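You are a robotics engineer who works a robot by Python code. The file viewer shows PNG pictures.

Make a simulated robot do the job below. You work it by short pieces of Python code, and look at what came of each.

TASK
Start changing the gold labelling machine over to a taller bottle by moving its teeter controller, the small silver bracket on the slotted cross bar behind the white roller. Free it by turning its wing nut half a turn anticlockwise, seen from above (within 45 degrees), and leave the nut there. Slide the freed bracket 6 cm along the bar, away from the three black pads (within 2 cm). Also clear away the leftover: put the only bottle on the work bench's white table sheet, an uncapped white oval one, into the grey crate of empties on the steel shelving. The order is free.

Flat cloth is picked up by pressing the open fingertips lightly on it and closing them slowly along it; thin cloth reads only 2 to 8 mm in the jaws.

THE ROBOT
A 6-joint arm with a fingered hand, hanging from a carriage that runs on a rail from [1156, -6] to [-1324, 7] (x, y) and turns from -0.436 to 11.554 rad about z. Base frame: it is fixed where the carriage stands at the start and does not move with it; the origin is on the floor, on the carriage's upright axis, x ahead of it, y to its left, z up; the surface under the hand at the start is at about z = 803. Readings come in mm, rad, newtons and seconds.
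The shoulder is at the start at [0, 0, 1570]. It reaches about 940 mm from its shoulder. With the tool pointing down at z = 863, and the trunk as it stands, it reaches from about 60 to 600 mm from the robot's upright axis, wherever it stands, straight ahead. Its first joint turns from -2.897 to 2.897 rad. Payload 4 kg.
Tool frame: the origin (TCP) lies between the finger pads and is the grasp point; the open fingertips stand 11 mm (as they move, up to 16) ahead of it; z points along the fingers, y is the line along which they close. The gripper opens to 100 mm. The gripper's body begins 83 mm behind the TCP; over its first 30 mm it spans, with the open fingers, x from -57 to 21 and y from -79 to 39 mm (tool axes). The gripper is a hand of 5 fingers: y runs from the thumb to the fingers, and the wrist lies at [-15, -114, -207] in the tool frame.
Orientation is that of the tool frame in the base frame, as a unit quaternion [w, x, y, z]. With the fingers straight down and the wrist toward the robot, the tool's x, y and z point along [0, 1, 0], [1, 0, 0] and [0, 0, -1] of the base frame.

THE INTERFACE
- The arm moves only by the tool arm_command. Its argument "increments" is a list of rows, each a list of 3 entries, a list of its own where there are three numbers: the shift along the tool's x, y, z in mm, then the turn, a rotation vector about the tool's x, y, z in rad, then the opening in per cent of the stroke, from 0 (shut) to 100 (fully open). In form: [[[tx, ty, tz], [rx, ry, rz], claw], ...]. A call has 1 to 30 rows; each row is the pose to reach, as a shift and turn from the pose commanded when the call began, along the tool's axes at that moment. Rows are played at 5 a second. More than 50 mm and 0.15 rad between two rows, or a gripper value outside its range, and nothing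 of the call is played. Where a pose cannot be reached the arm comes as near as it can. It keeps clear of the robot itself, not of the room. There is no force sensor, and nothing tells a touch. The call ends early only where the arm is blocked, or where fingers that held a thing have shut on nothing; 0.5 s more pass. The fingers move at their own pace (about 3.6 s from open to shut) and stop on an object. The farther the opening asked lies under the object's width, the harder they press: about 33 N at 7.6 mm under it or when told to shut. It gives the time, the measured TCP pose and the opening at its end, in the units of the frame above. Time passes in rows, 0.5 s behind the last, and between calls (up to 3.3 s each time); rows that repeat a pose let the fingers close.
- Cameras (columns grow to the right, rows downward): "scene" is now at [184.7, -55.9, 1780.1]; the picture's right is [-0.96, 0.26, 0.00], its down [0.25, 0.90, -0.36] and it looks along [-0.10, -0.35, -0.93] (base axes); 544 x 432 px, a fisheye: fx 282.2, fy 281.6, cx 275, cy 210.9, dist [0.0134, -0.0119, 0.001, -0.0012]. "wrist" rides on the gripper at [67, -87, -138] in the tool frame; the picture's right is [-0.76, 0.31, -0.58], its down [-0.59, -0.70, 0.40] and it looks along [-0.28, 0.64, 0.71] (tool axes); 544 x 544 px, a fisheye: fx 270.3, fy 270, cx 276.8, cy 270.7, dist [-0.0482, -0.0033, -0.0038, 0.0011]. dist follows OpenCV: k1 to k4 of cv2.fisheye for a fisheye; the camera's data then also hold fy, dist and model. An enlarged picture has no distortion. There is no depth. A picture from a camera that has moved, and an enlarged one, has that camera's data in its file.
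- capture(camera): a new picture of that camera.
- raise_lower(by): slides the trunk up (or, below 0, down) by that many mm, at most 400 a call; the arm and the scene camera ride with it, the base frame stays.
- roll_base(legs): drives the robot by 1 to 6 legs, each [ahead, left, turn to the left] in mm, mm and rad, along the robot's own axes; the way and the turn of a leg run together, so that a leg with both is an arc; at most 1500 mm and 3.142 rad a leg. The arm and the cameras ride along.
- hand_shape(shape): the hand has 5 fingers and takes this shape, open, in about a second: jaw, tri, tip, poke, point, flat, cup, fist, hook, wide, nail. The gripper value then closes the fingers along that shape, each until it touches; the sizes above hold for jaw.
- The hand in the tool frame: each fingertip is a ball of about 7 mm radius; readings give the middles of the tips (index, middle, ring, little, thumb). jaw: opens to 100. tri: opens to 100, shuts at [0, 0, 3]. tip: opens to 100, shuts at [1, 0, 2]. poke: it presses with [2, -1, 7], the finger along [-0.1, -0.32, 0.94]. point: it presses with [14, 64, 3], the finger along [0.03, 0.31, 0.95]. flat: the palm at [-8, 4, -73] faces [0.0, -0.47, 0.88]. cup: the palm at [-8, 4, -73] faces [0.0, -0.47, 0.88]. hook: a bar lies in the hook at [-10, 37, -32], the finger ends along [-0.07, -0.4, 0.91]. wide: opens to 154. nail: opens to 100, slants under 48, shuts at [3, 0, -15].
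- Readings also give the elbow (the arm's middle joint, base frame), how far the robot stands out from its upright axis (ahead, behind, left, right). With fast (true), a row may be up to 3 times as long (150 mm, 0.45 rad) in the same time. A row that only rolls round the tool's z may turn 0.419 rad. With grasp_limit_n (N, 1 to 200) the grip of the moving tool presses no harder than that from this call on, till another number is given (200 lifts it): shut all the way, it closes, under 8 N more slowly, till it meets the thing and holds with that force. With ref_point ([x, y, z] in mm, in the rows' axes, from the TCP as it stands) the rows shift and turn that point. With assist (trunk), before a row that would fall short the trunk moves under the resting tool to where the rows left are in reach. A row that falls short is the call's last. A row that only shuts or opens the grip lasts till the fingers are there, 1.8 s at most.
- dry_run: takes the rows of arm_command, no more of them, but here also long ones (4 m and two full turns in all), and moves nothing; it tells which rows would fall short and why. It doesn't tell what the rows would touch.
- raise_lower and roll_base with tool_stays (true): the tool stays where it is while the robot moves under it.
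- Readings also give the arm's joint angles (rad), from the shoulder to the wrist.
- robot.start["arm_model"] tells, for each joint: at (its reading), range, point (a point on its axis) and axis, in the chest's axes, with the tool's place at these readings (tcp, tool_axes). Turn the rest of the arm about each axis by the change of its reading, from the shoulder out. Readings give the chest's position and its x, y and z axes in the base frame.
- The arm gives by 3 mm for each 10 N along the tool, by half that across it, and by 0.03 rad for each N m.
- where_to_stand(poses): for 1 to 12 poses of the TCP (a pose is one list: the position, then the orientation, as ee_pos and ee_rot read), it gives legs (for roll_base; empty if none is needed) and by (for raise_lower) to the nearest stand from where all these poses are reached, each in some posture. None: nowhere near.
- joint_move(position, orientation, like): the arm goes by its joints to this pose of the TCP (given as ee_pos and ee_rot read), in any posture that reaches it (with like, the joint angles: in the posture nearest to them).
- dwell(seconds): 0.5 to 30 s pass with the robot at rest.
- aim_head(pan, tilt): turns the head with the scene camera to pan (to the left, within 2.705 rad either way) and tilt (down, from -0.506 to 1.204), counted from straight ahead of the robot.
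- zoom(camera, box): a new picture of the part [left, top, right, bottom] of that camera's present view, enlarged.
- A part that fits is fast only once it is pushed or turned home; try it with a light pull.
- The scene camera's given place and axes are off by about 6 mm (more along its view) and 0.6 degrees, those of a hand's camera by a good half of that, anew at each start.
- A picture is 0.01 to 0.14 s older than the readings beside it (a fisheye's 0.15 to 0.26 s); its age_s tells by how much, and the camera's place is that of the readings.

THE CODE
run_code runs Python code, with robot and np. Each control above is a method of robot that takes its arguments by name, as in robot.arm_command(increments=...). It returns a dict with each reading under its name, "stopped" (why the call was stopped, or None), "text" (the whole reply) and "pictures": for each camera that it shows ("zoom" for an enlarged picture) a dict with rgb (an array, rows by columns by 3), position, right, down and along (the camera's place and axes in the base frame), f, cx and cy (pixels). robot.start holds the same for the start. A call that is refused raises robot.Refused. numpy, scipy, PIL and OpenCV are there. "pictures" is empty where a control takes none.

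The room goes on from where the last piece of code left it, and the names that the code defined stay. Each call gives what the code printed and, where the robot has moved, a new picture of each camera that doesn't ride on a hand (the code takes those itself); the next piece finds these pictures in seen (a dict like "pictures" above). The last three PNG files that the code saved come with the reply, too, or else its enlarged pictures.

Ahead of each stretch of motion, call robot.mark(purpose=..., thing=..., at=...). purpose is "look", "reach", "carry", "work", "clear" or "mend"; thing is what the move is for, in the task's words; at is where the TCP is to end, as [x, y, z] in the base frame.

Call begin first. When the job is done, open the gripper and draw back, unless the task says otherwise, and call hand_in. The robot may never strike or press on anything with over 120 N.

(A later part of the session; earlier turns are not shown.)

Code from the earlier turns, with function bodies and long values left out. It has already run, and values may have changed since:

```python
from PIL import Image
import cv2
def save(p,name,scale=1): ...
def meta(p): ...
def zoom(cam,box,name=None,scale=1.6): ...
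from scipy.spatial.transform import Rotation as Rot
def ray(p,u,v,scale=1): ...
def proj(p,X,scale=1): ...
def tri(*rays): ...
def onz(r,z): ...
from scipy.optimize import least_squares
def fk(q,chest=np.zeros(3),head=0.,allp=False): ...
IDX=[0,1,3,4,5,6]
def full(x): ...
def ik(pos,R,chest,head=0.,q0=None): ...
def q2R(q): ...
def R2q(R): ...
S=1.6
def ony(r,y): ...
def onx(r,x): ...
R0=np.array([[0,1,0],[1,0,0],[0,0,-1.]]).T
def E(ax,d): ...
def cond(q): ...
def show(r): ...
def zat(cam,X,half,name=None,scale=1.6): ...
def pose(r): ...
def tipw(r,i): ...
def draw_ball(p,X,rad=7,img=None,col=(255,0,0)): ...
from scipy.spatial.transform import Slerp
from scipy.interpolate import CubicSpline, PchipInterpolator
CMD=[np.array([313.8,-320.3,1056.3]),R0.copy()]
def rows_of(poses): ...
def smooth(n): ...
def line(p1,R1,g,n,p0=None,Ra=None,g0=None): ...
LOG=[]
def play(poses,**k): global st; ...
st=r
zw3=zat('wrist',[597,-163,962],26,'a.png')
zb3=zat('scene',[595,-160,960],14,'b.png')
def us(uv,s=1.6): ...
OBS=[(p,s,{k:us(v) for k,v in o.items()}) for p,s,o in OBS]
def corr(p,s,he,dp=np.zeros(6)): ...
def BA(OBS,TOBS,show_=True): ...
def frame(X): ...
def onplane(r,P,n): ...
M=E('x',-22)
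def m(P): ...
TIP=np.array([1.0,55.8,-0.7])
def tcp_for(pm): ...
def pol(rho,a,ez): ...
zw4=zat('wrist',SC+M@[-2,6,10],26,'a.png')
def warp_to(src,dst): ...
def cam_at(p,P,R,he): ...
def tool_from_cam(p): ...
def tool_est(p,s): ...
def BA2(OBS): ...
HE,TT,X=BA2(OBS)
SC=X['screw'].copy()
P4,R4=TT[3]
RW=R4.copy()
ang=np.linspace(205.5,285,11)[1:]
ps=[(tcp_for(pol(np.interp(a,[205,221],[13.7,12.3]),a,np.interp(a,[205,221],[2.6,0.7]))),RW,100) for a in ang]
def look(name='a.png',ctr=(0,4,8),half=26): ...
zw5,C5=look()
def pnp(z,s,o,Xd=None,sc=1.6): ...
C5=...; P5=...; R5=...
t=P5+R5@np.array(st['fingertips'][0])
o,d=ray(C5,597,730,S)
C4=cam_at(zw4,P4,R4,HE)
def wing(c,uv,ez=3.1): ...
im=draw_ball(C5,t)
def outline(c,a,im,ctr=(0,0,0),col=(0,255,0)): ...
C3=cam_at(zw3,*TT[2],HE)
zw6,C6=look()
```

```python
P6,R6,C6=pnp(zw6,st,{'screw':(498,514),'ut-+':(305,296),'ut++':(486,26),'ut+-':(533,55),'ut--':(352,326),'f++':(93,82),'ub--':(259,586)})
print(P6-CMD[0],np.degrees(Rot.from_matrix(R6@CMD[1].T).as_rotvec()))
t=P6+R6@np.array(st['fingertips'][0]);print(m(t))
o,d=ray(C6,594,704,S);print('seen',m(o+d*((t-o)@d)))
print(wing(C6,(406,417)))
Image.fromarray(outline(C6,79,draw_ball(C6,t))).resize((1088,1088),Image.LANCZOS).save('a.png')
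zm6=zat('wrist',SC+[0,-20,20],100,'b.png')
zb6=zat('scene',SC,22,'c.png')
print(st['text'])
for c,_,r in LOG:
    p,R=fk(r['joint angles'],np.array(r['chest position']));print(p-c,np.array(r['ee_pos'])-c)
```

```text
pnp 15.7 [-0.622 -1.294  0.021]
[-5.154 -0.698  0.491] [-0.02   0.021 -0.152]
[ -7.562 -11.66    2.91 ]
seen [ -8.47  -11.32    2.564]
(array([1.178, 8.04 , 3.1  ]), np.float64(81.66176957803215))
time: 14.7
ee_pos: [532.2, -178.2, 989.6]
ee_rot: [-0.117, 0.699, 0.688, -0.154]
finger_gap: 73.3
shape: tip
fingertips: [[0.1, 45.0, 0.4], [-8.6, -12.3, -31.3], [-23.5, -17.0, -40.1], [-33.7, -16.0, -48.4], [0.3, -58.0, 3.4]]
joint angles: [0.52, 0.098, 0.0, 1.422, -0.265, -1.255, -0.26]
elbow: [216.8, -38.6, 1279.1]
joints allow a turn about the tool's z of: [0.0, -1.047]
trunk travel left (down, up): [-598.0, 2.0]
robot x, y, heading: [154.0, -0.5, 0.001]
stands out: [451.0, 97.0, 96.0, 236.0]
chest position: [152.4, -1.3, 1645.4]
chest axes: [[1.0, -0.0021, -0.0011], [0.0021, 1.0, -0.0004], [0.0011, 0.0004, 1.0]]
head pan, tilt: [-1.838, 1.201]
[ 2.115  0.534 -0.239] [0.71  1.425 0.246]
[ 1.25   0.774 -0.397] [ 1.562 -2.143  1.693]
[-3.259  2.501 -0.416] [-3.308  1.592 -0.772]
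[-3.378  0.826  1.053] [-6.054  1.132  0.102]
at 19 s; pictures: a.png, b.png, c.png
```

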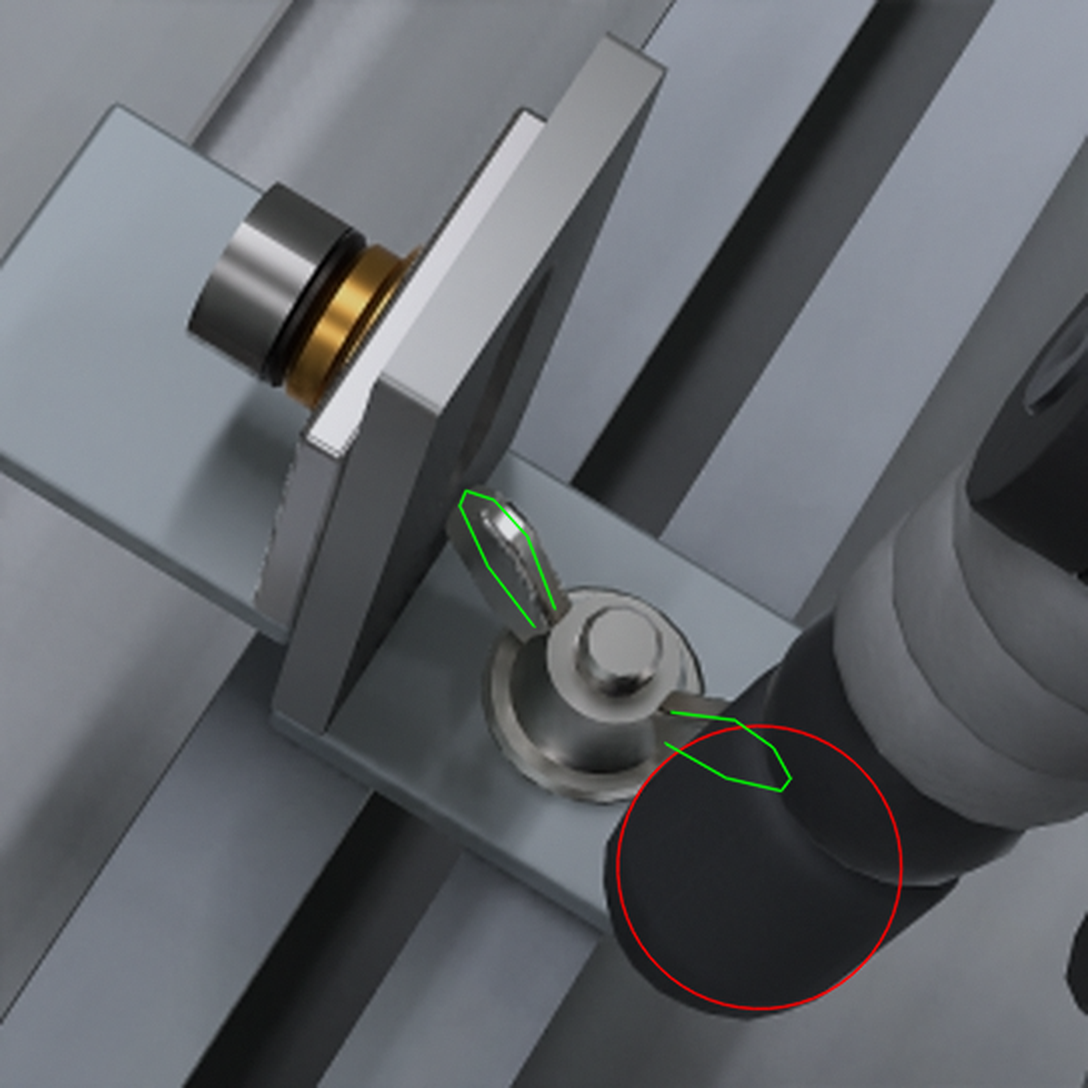

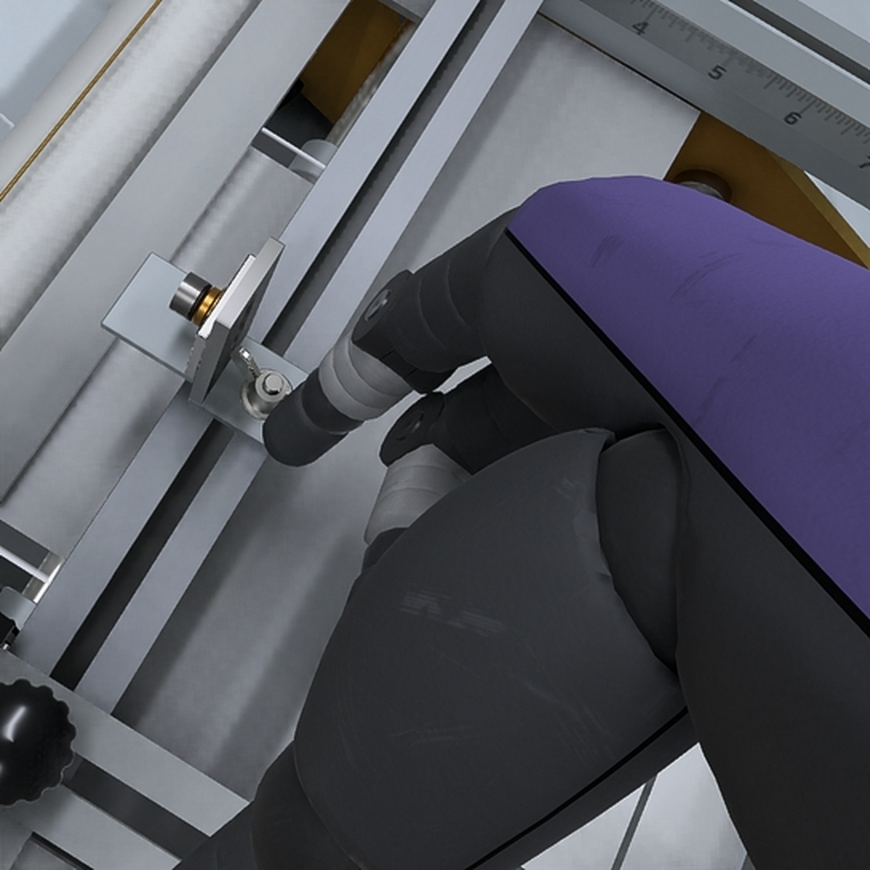

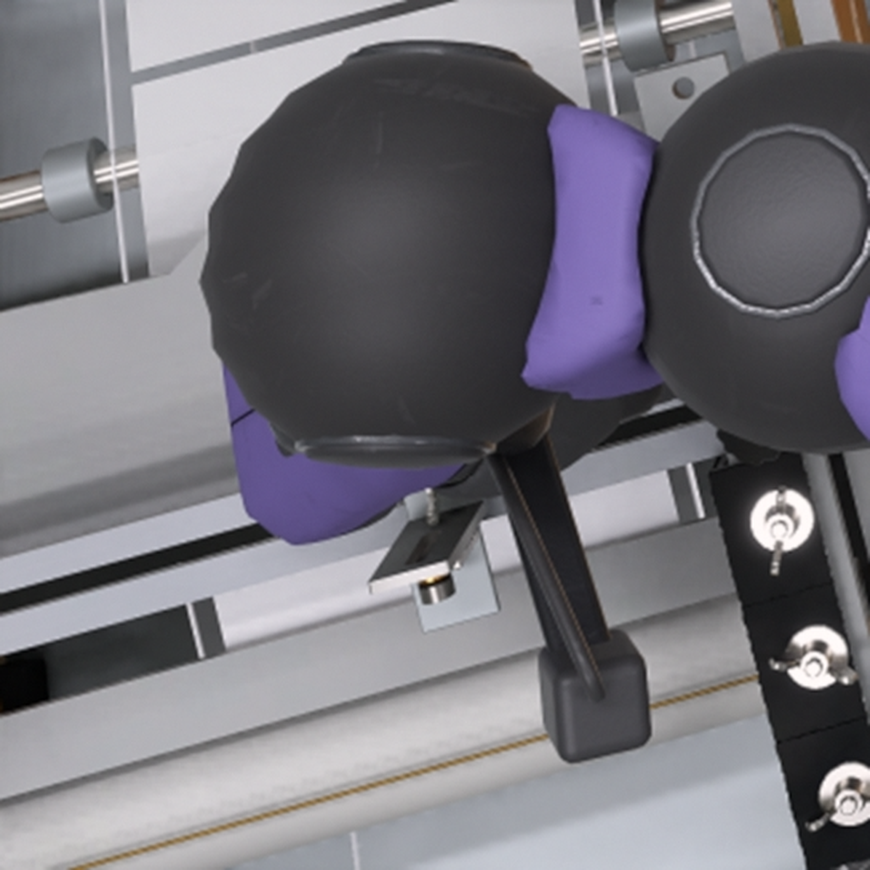

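```python
zw7=zat('wrist',SC+M@np.array([0,4,8.]),26,'a.png')
print(meta(zw7),meta(zw6))
# has the machine shifted? same scene camera pose as zb3
a=cv2.cvtColor(warp_to(zb3,zb6),cv2.COLOR_RGB2GRAY).astype(np.float32);b=cv2.cvtColor(zb6['rgb'],cv2.COLOR_RGB2GRAY).astype(np.float32)
print(cv2.phaseCorrelate(a[295:455,450:530],b[295:455,450:530]))
Image.fromarray(np.hstack([zw4['rgb'],zw6['rgb'],zw7['rgb']])).save('b.png')
```

```text
{'position': array([ 507.6, -104.1, 1145.1]), 'right': array([ 0.497, -0.734,  0.462]), 'down': array([-0.803, -0.591, -0.074]), 'along': array([ 0.328, -0.335, -0.884]), 'f': 2029.3, 'cx': 259.3, 'cy': 389.0, 'age_s': 0.231} {'position': array([ 506.1, -104.3, 1145.4]), 'right': array([ 0.497, -0.736,  0.461]), 'down': array([-0.805, -0.589, -0.073]), 'along': array([ 0.325, -0.335, -0.884]), 'f': 2029.3, 'cx': 245.7, 'cy': 409.4, 'age_s': 0.245}
((-2.38911697776917, 1.3014486132883434), 0.9555796802043914)
at 21 s; pictures: a.png, b.png
```

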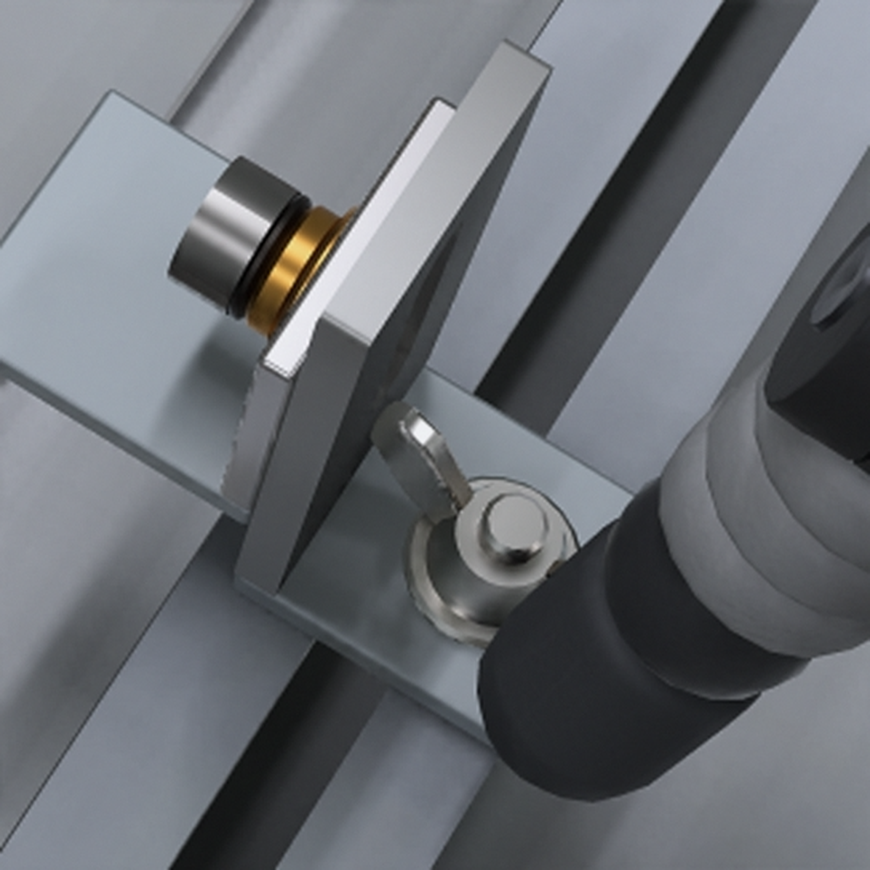

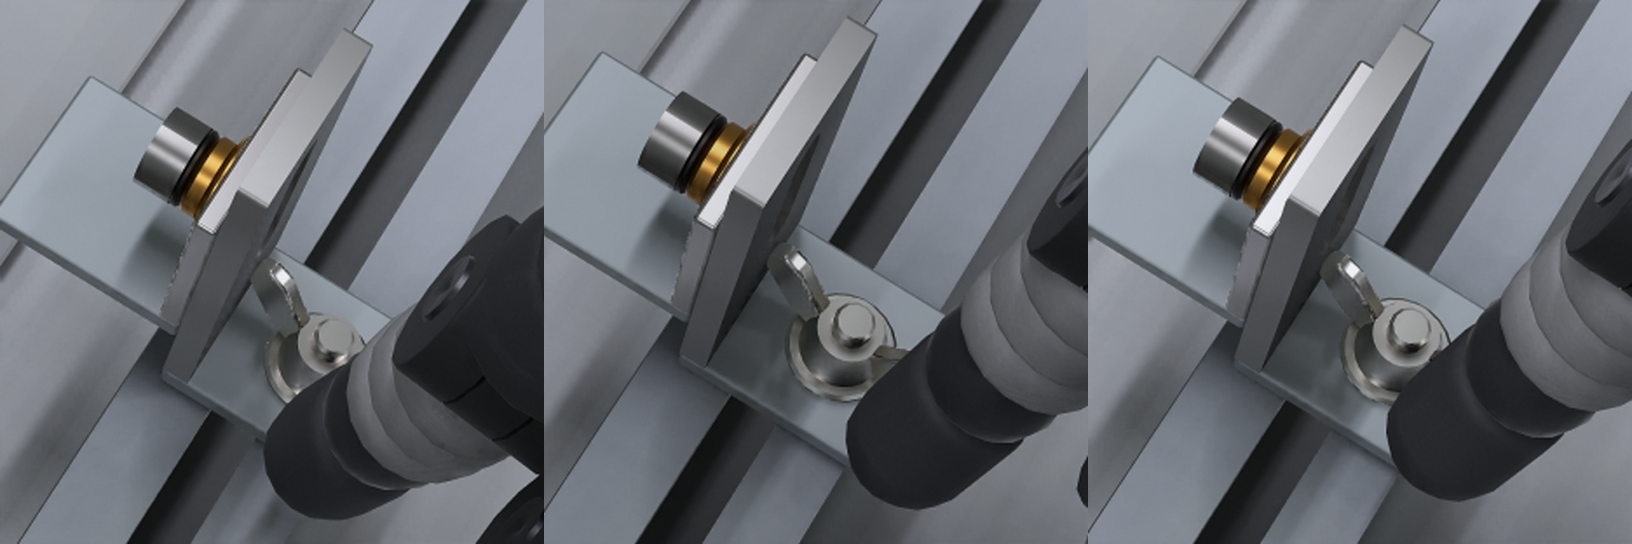

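```python
def Rn(deg): return Rot.from_rotvec(M[:,2]*np.radians(deg)).as_matrix()
def tcpR(pm,R,tip=None): return SC+M@np.array(pm,float)-R@(TIP if tip is None else tip)
CH=np.array([152.5,-0.4,1645])
for a in (0,18,40,60,90):
    R=Rn(a)@RW;q,e=ik(tcpR([8,-7.5,0],R),R,CH,q0=st['joint angles']);print(a,np.degrees(q[IDX]).round(),round(e,2),cond(q))
ps=[]
for s in np.linspace(0,1,7)[1:]:
    R=Rn(18*s)@RW;ps.append((tcpR([8,-8.9+1.4*s,0.0],R),R,100))
play(ps)
zw8,C8=look()
```

```text
0 [ 30.   6.  81. -15. -71. -15.] 0.0 55.89516962876726
18 [ 31.  13.  73. -23. -78. -25.] 0.0 42.502595121947316
40 [ 28.  21.  62. -16. -84. -50.] 0.0 26.713571666976282
60 [ 19.  29.  48.  22. -85. -97.] 0.0 33.54075050300422
90 [  14.   50.    6.   27.  -69. -122.] 6.67 0.00047998764750520215
{'time': 24.9, 'stopped': None, 'ee_pos': [539.6, -191.4, 994.1], 'ee_rot': [-0.133, 0.579, 0.776, -0.21], 'finger_gap': 73.3, 'joint angles': [0.543, 0.218, 0.0, 1.285, -0.422, -1.36, -0.424], 'chest position': [152.6, -1.2, 1645.4], 'robot x, y, heading': [153.9, -0.5, 0.001], 'head pan, tilt': [-1.838, 1.201]}
tips [[0.8, 42.6, 2.5], [-8.6, -12.3, -31.3], [-23.5, -17.0, -40.1], [-33.7, -16.0, -48.4], [0.3, -58.0, 3.4]]
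meas-cmd [-3.454  1.259 -0.567] [0.015 0.119 0.174]
tip [ -7.266 -11.777   2.154] cmd tip [ 8.  -7.5  0. ]
at 26 s; pictures: scene, a.png
```

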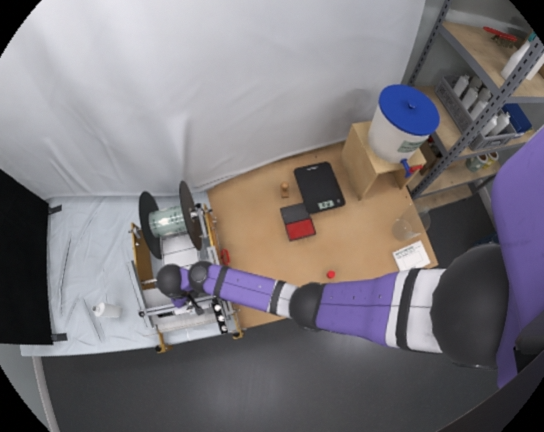

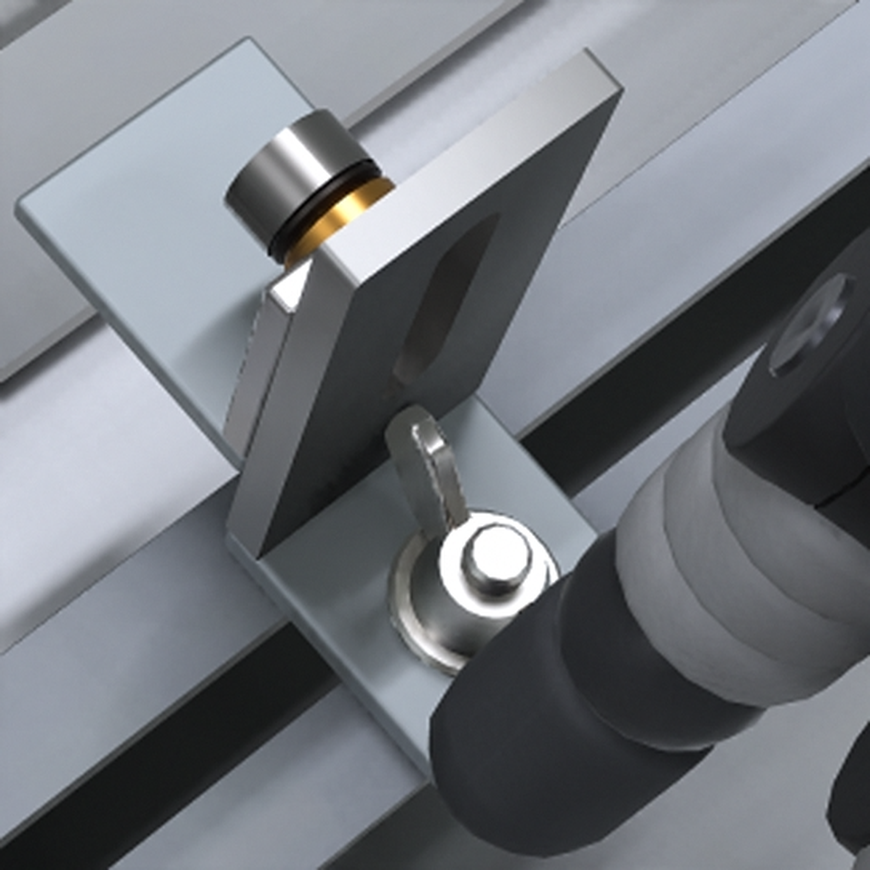

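```python
st8=st
P7,R7,C7=pnp(zw7,LOG[-2][2],{'screw':(515,523),'ut-+':(323,311),'ut++':(505,39),'ut+-':(552,68),'ut--':(370,341),'f++':(111,89),'ub--':(277,594)})
print(wing(C7,(420,428)),P7-LOG[-2][0])
P8,R8,C8=pnp(zw8,st,{'screw':(499,554),'ut-+':(322,241),'ut++':(586,46),'ut+-':(623,89),'ut--':(357,286),'f++':(249,35),'f-+':(15,205),'ub--':(260,560)})
print(P8-CMD[0],np.degrees(Rot.from_matrix(R8@CMD[1].T).as_rotvec()))
t=P8+R8@np.array(st['fingertips'][0]);print(m(t))
o,d=ray(C8,543,746,S);print('seen',m(o+d*((t-o)@d)))
print(wing(C8,(428,438)))
zw9=zat('wrist',SC+M@np.array([0,4,8.]),26,'b.png')
Image.fromarray(outline(C8,84,draw_ball(C8,t))).resize((1088,1088),Image.LANCZOS).save('a.png')
print(robot.dry_run(increments=[[[0,0,0],[0,0,0],100]])['text'])
```

```text
pnp 14.6 [ 0.547 -0.237 -0.069]
(array([0.883, 8.173, 3.1  ]), np.float64(83.83492103002328)) [-2.805  0.454  0.286]
pnp 13.0 [-0.467 -0.29  -0.349]
[-3.146  0.271 -0.261] [ 0.045 -0.024  0.22 ]
[ -7.71  -11.936   1.746]
seen [ -7.033 -11.28    2.042]
(array([0.432, 8.215, 3.1  ]), np.float64(86.98931609590277))
every row is in reach
fingertips at the last pose, as now bent (base frame): [[577.0, -181.0, 972.0], [549.0, -198.0, 1029.0], [553.0, -212.0, 1039.0], [560.0, -220.0, 1045.0], [491.0, -206.0, 1020.0]]
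at 29 s; pictures: scene, b.png, a.png
```

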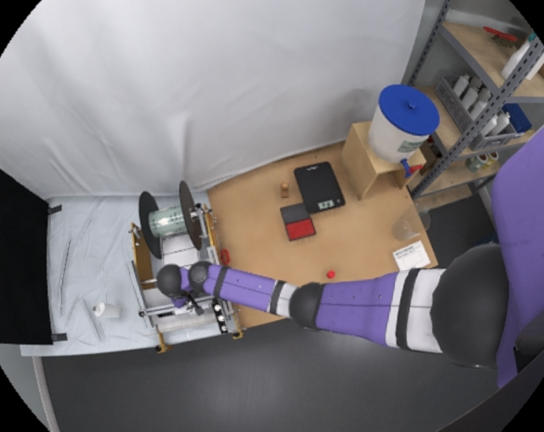

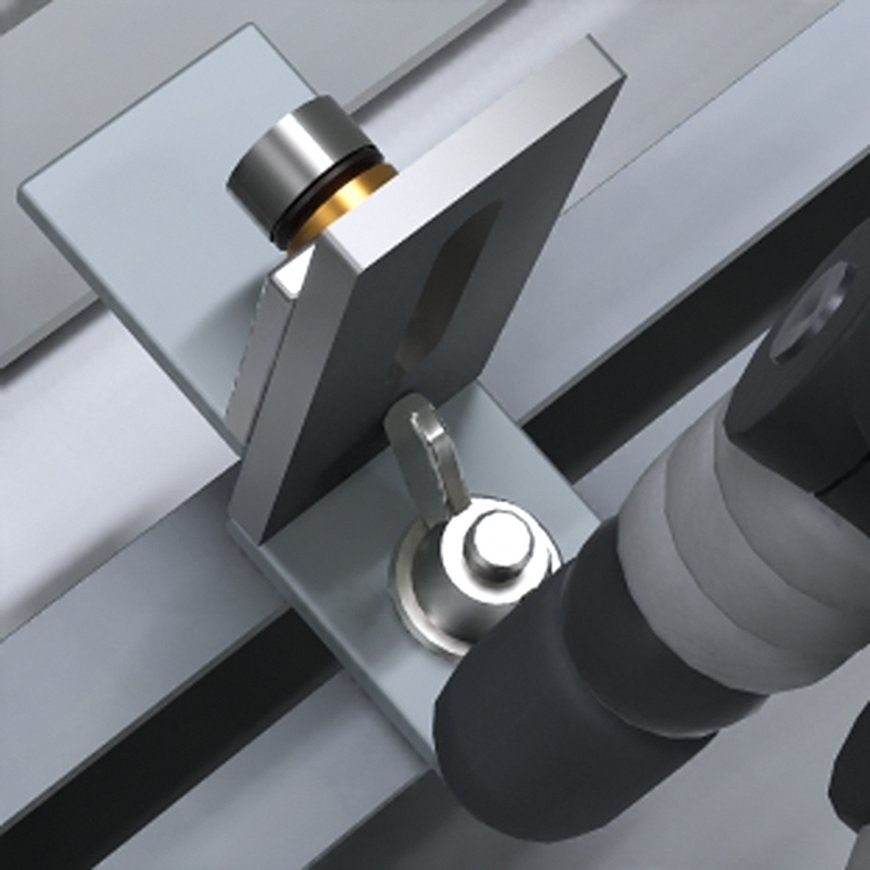

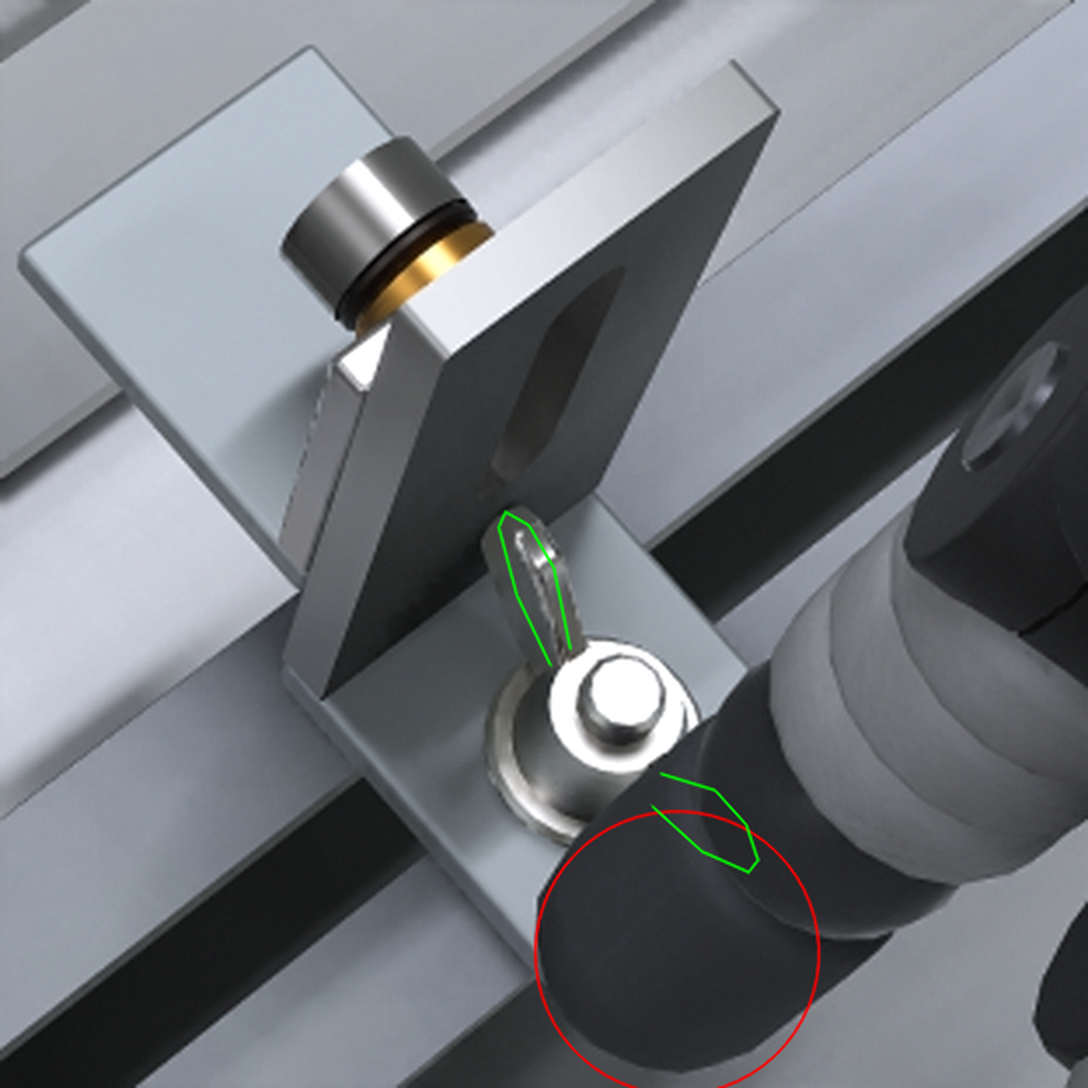

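```python
for c,_,r in LOG: print(r['time'],r['chest axes'],r['chest position'],r['fingertips'][0])
for z,uv in ((zw4,(718,460)),(zw5,(828,383)),(zw7,(842,284)),(zw8,(812,325))): print(us(uv)-[z['cx'],z['cy']])
zm9=zat('wrist',SC+[-30,-20,30],130,'a.png')
zb9=zat('scene',SC,22,'b.png')
```

```text
7.7 [[1.0, 0.0, 0.0], [0.0, 1.0, 0.0], [0.0, 0.0, 1.0]] [1.5, -0.1, 1644.8] [0.6, 55.4, -0.7]
11.1 [[1.0, -0.002, 0.0], [0.002, 1.0, 0.0], [0.0, 0.0, 1.0]] [152.9, -0.2, 1644.9] [1.1, 56.1, -0.7]
13.6 [[1.0, -0.0021, -0.001], [0.0021, 1.0, 0.0001], [0.001, -0.0001, 1.0]] [152.4, -1.1, 1645.4] [0.1, 48.2, 0.5]
14.7 [[1.0, -0.0021, -0.0011], [0.0021, 1.0, -0.0004], [0.0011, 0.0004, 1.0]] [152.4, -1.3, 1645.4] [0.1, 45.0, 0.4]
24.9 [[1.0, -0.0021, -0.0008], [0.0021, 1.0, -0.0001], [0.0008, 0.0001, 1.0]] [152.6, -1.2, 1645.4] [0.8, 42.6, 2.5]
[ 278.762 -224.587]
[ 275.812 -217.312]
[ 266.762 -211.688]
[ 277.812 -227.863]
at 32 s; pictures: a.png, b.png
```

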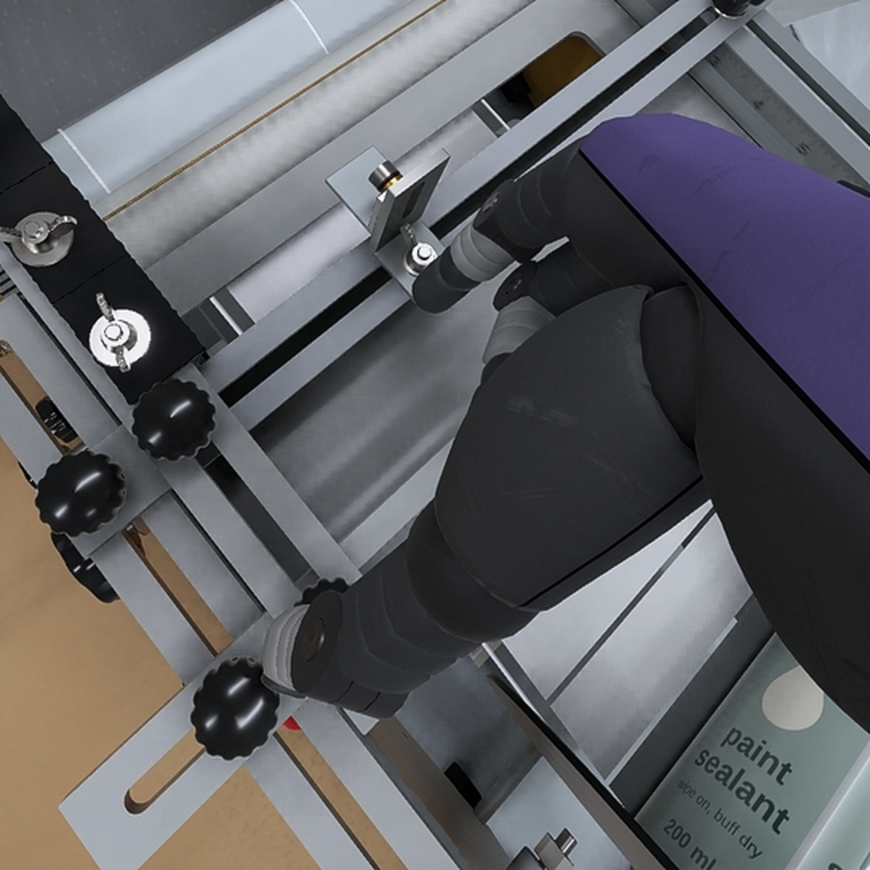

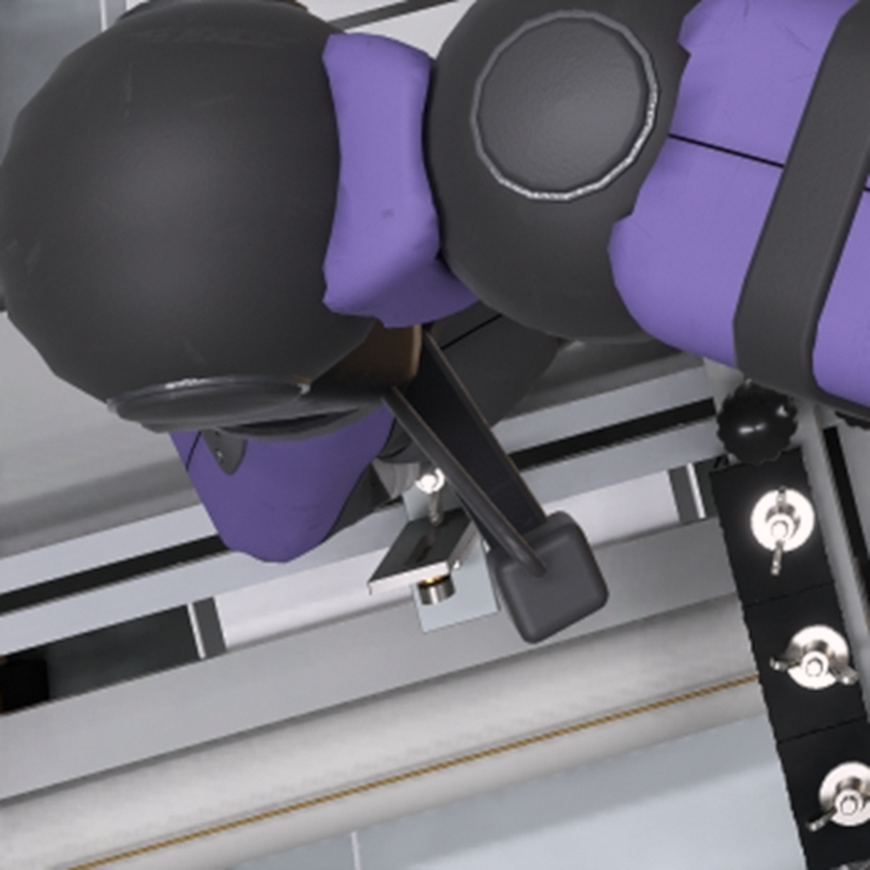

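```python
TH=np.array([0.3,-58.0,3.4])
RT=E('x',-8)@E('y',-14)@R0
for a,pm in ((0,pol(14,215,1)),(35,pol(12.8,300,1)),(45,pol(12.8,359,1)),(0,[45,13,2])):
    R=Rn(a)@RT;q,e=ik(tcpR(pm,R,TH),R,CH,q0=st['joint angles']);print(a,np.degrees(q[IDX]).round(),round(e,2),cond(q))
def spline(keys,n):
    # keys: (t, pos, R, grip); smooth through them
    t=np.array([k[0] for k in keys],float);P=PchipInterpolator(t,np.array([k[1] for k in keys]));Rb=keys[0][2]
    V=PchipInterpolator(t,np.array([Rot.from_matrix(k[2]@Rb.T).as_rotvec() for k in keys]));G=PchipInterpolator(t,[k[3] for k in keys])
    return [(P(s),Rot.from_rotvec(V(s)).as_matrix()@Rb,float(np.clip(G(s),0,100))) for s in np.linspace(t[0],t[-1],n+1)[1:]]
sl=Slerp([0,1],Rot.from_matrix([CMD[1],RT]));Rs=lambda s:sl(s).as_matrix()
keys=[(0,CMD[0],CMD[1],100),(2,tcpR([-10,-13,3],Rs(0)),Rs(0),100),(4,tcpR([-8,-14,22],Rs(0.15)),Rs(0.15),100),
      (8,tcpR([-42,-18,18],Rs(0.75),TH),Rs(0.75),100),(11,tcpR([-17,-9.5,5],RT,TH),RT,100),(13,tcpR([-13,-9,3],RT,TH),RT,100)]
ps=spline(keys,13)
for p,R,g in ps: print(m(p+R@TIP).round(),m(p+R@TH).round(),m(p+R@[-8,10,-22]).round())
```

```text
0 [ 33.   2.  74. -23. -26. -17.] 0.0 113.17187435320541
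35 [ 37.  20.  52. -49. -41. -29.] 0.0 85.37625198378294
45 [ 35.  26.  41. -52. -44. -35.] 0.0 64.39639962380478
0 [ 25.   9.  64. -15. -22. -16.] 0.0 112.71472429468858
[ -4. -11.   0.] [-102.  -57.   37.] [-31. -41.  32.]
[-10. -13.   3.] [-108.  -58.   40.] [-37. -43.  35.]
[-10. -14.  12.] [-110.  -57.   46.] [-38. -43.  43.]
[ -8. -14.  22.] [-112.  -52.   49.] [-39. -42.  51.]
[  4. -13.  26.] [-104.  -44.   44.] [-32. -39.  52.]
[ 28. -11.  28.] [-84. -34.  36.] [-12. -34.  51.]
[ 53. -11.  30.] [-60. -24.  26.] [ 10. -30.  48.]
[ 71. -11.  32.] [-42. -18.  18.] [ 25. -28.  46.]
[ 80. -14.  34.] [-31. -14.  12.] [ 33. -28.  45.]
[ 88. -16.  36.] [-22. -11.   8.] [ 39. -28.  44.]
[ 92. -16.  36.] [-17.  -9.   5.] [ 43. -27.  43.]
[ 95. -16.  35.] [-14.  -9.   4.] [ 46. -27.  42.]
[ 96. -16.  34.] [-13.  -9.   3.] [ 47. -27.  41.]
at 32 s; pictures: none, as the robot has not moved
```

```python
robot.mark(purpose='mend',thing='wing nut',at=ps[-1][0].tolist())
play(ps);print(st['chest axes'])
def look(name='a.png',ctr=(0,4,8),half=30,i=4):
    z=zat('wrist',SC+M@np.array(ctr,float),half,name);P,R=tool_est(z,st);c=cam_at(z,P,R,HE)
    print('tip',m(P+R@np.array(st['fingertips'][i])),'cmd tip',m(CMD[0]+CMD[1]@(TH if i==4 else TIP)),st['chest axes'][0]);return z,c
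zw10,C10=look();st10=st
im=draw_ball(C10,tool_est(zw10,st)[0]+tool_est(zw10,st)[1]@TH)
for k in X:
    u,v=proj(C10,X[k])[0];cv2.circle(im,(int(u*16),int(v*16)),24,(255,0,0),-1,cv2.LINE_AA,4)
Image.fromarray(outline(C10,88,im)).resize((870,870),Image.LANCZOS).save('b.png')
zb10=zat('scene',SC,14,'c.png')
```

```text
{'time': 35.8, 'stopped': None, 'ee_pos': [623.4, -176.2, 988.5], 'ee_rot': [0.136, 0.694, 0.706, 0.035], 'finger_gap': 99.4, 'joint angles': [0.572, 0.023, 0.0, 1.311, -0.398, -0.457, -0.3], 'chest position': [153.4, -0.5, 1643.1], 'robot x, y, heading': [154.0, -0.5, 0.001], 'head pan, tilt': [-1.838, 1.201]}
tips [[-0.1, 56.1, -1.0], [-8.6, -12.3, -31.3], [-23.5, -17.0, -40.1], [-33.7, -16.0, -48.4], [0.3, -58.0, 3.4]]
meas-cmd [-1.29   0.254 -0.583] [-0.249  0.07  -0.037]
[[1.0, -0.002, 0.0], [0.002, 1.0, 0.0], [0.0, 0.0, 1.0]]
tip [-13.585  -8.457   3.521] cmd tip [-13.  -9.   3.] [1.0, -0.002, 0.0]
at 36 s; pictures: scene, a.png, b.png, c.png
```

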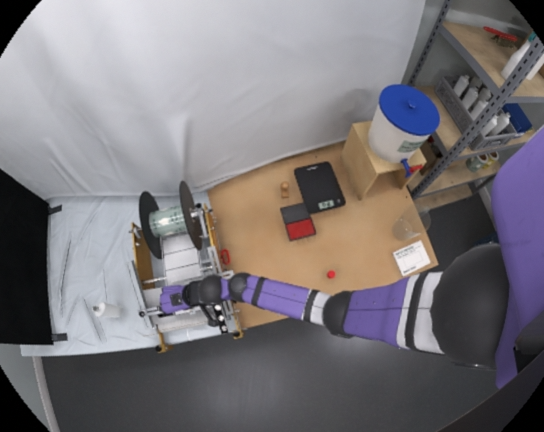

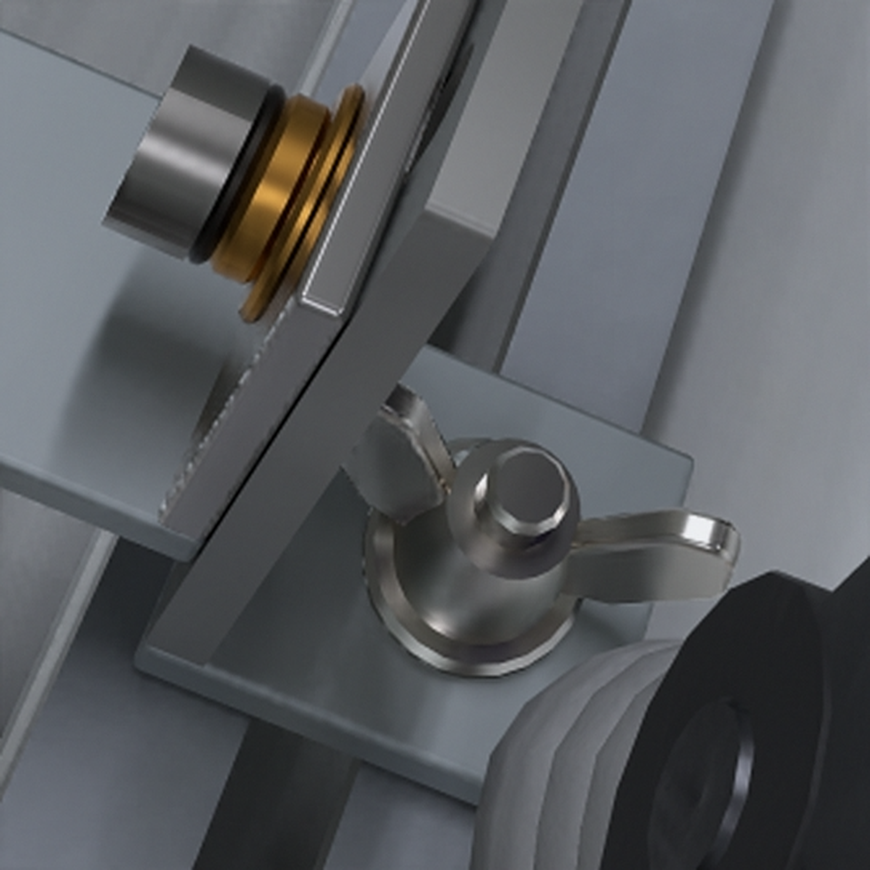

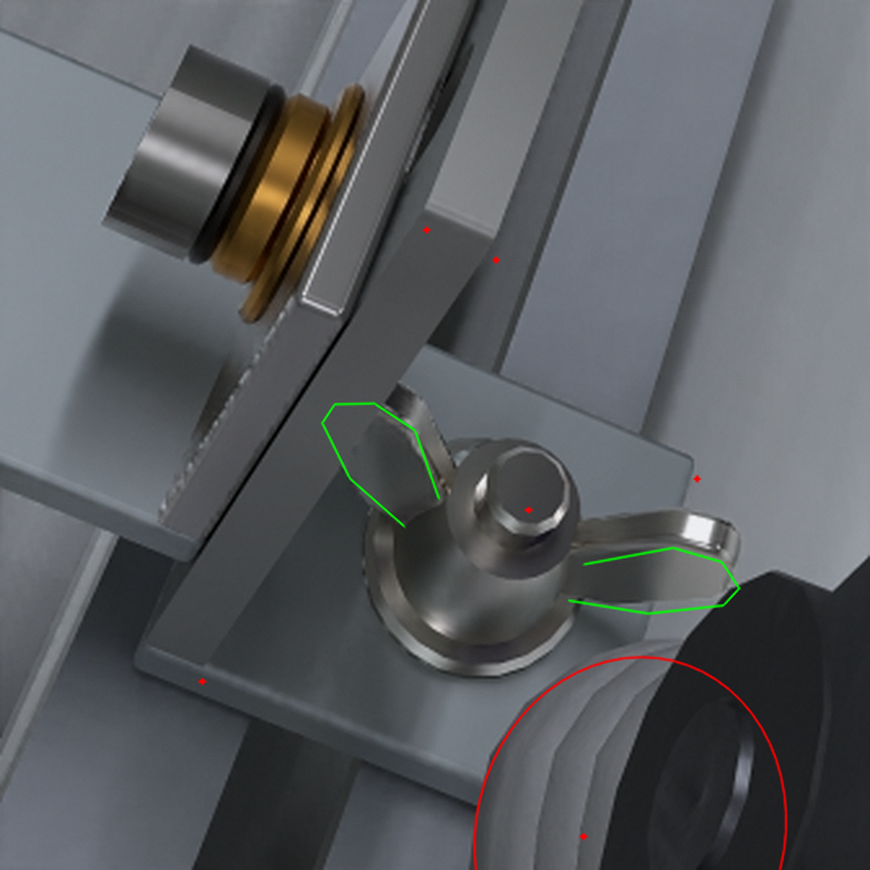

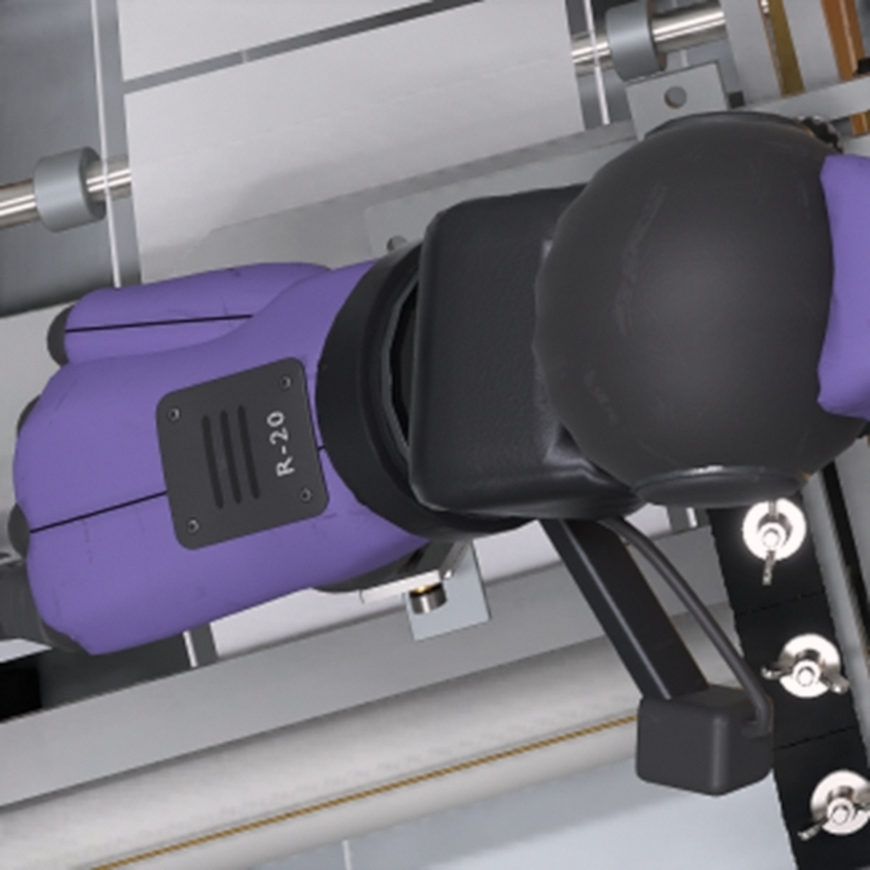

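```python
OBS.append((zw8,st8,{k:us(v) for k,v in {'screw':(499,554),'ut-+':(322,241),'ut++':(586,46),'ut+-':(623,89),'ut--':(357,286),'f++':(249,35),'f-+':(15,205),'ub--':(260,560)}.items()}))
OBS.append((zw10,st10,{k:us(v) for k,v in {'screw':(529,487),'ut-+':(424,209),'ut--':(494,236),'pl+-':(694,459),'ub--':(204,664)}.items()}))
HE,TT,X=BA2(OBS);SC=X['screw'].copy();print(SC)
P10,R10=TT[-1];t0=m(P10+R10@TH);print('thumb',t0,'cmd',m(CMD[0]+CMD[1]@TH))
assert np.linalg.norm(t0-[-14,-9,3.3])<2.5
robot.mark(purpose='work',thing='wing nut',at=tcpR(pol(12.6,359,0.8),Rn(45)@RT,TH).tolist())
def psi(a): return np.interp(a,[232,300,359],[0,30,45])
def arc(a,rho=12.6,ez=0.6):
    R=Rn(psi(a))@RT;return (tcpR(pol(rho,a,ez),R,TH),R,100)
play([(tcpR([-10.5,-9.3,1.2],RT,TH),RT,100)]+[arc(a,12.2) for a in (232,240,248,256,264,272)])
zw11,C11=look()
```

```text
35.49542807595118 [ 2.302  0.322 -0.084] [ 0.127 -0.039 -0.181]
[[-0.653  0.601  0.091  0.001  0.     0.001]
 [ 0.461 -0.228 -0.089 -0.     0.     0.   ]
 [ 0.756 -0.203  0.158 -0.001 -0.001 -0.   ]
 [ 0.062  0.369  0.132  0.     0.    -0.   ]
 [-0.147 -0.273 -0.279 -0.001 -0.001  0.   ]
 [-0.479 -0.266 -0.014  0.     0.    -0.001]]
sd rel [0.632 0.55  0.718]
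[ 582.862 -171.404  965.236]
thumb [-14.695  -8.796   3.909] cmd [-13.626  -9.132   3.475]
{'time': 37.7, 'stopped': None, 'ee_pos': [633.7, -163.0, 978.6], 'ee_rot': [0.084, 0.589, 0.804, 0.014], 'finger_gap': 100.2, 'joint angles': [0.63, 0.18, 0.0, 1.138, -0.663, -0.604, -0.394], 'chest position': [152.9, -0.6, 1643.1], 'robot x, y, heading': [153.9, -0.5, 0.001], 'head pan, tilt': [-1.838, 1.201]}
tips [[-0.1, 56.1, -1.0], [-8.6, -12.3, -31.3], [-23.5, -17.0, -40.1], [-33.7, -16.0, -48.4], [0.5, -60.9, 1.1]]
meas-cmd [-3.792  1.586 -2.587] [ 0.077  0.447 -0.159]
tip [ -6.341 -11.814   1.954] cmd tip [  0.426 -12.193   0.6  ] [1.0, -0.0021, -0.0006]
at 38 s; pictures: scene, a.png
```

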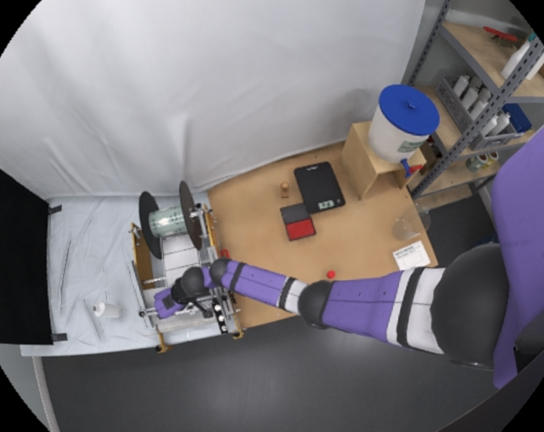

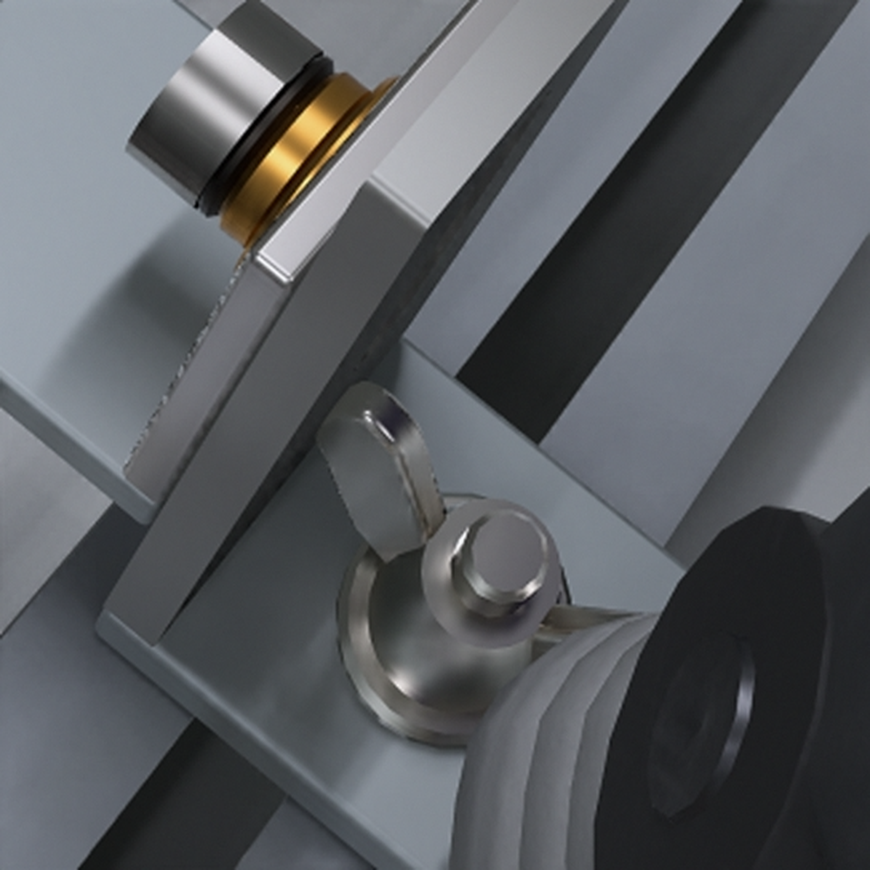

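```python
P11,R11,C11=pnp(zw11,st,{'screw':(507,556),'ut-+':(367,176),'ut--':(428,227),'ub--':(157,644)})
print(m(P11+R11@np.array(st['fingertips'][4])),wing(C11,(393,420)),P11-CMD[0])
ps=[]
for pm,a in (([3,-10.3,0.3],19),([5.6,-9,0.0],20),([8.2,-8,0.0],21)):
    R=Rn(a)@RT;ps.append((tcpR(pm,R,TH),R,100))
play(ps)
zw12,C12=look()
```

```text
pnp 14.6 [ 1.153 -0.16   0.776]
[ -5.173 -12.278   2.578] (array([-0.046,  8.367,  3.1  ]), np.float64(90.31614207729518)) [-2.327  1.025 -0.397]
{'time': 38.8, 'stopped': None, 'ee_pos': [636.9, -159.7, 975.2], 'ee_rot': [0.074, 0.569, 0.819, 0.004], 'finger_gap': 100.2, 'joint angles': [0.616, 0.215, 0.0, 1.093, -0.679, -0.632, -0.415], 'chest position': [151.5, -1.1, 1645.4], 'robot x, y, heading': [153.9, -0.5, 0.001], 'head pan, tilt': [-1.838, 1.201]}
tips [[-0.1, 56.1, -1.0], [-8.6, -12.3, -31.3], [-23.5, -17.0, -40.1], [-33.7, -16.0, -48.4], [0.5, -63.2, 1.9]]
meas-cmd [-7.54  -1.696 -2.681] [-0.429  0.889 -0.491]
tip [ -4.323 -10.327  -0.182] cmd tip [ 8.2 -8.   0. ] [1.0, -0.0022, -0.0019]
at 39 s; pictures: scene, a.png
```

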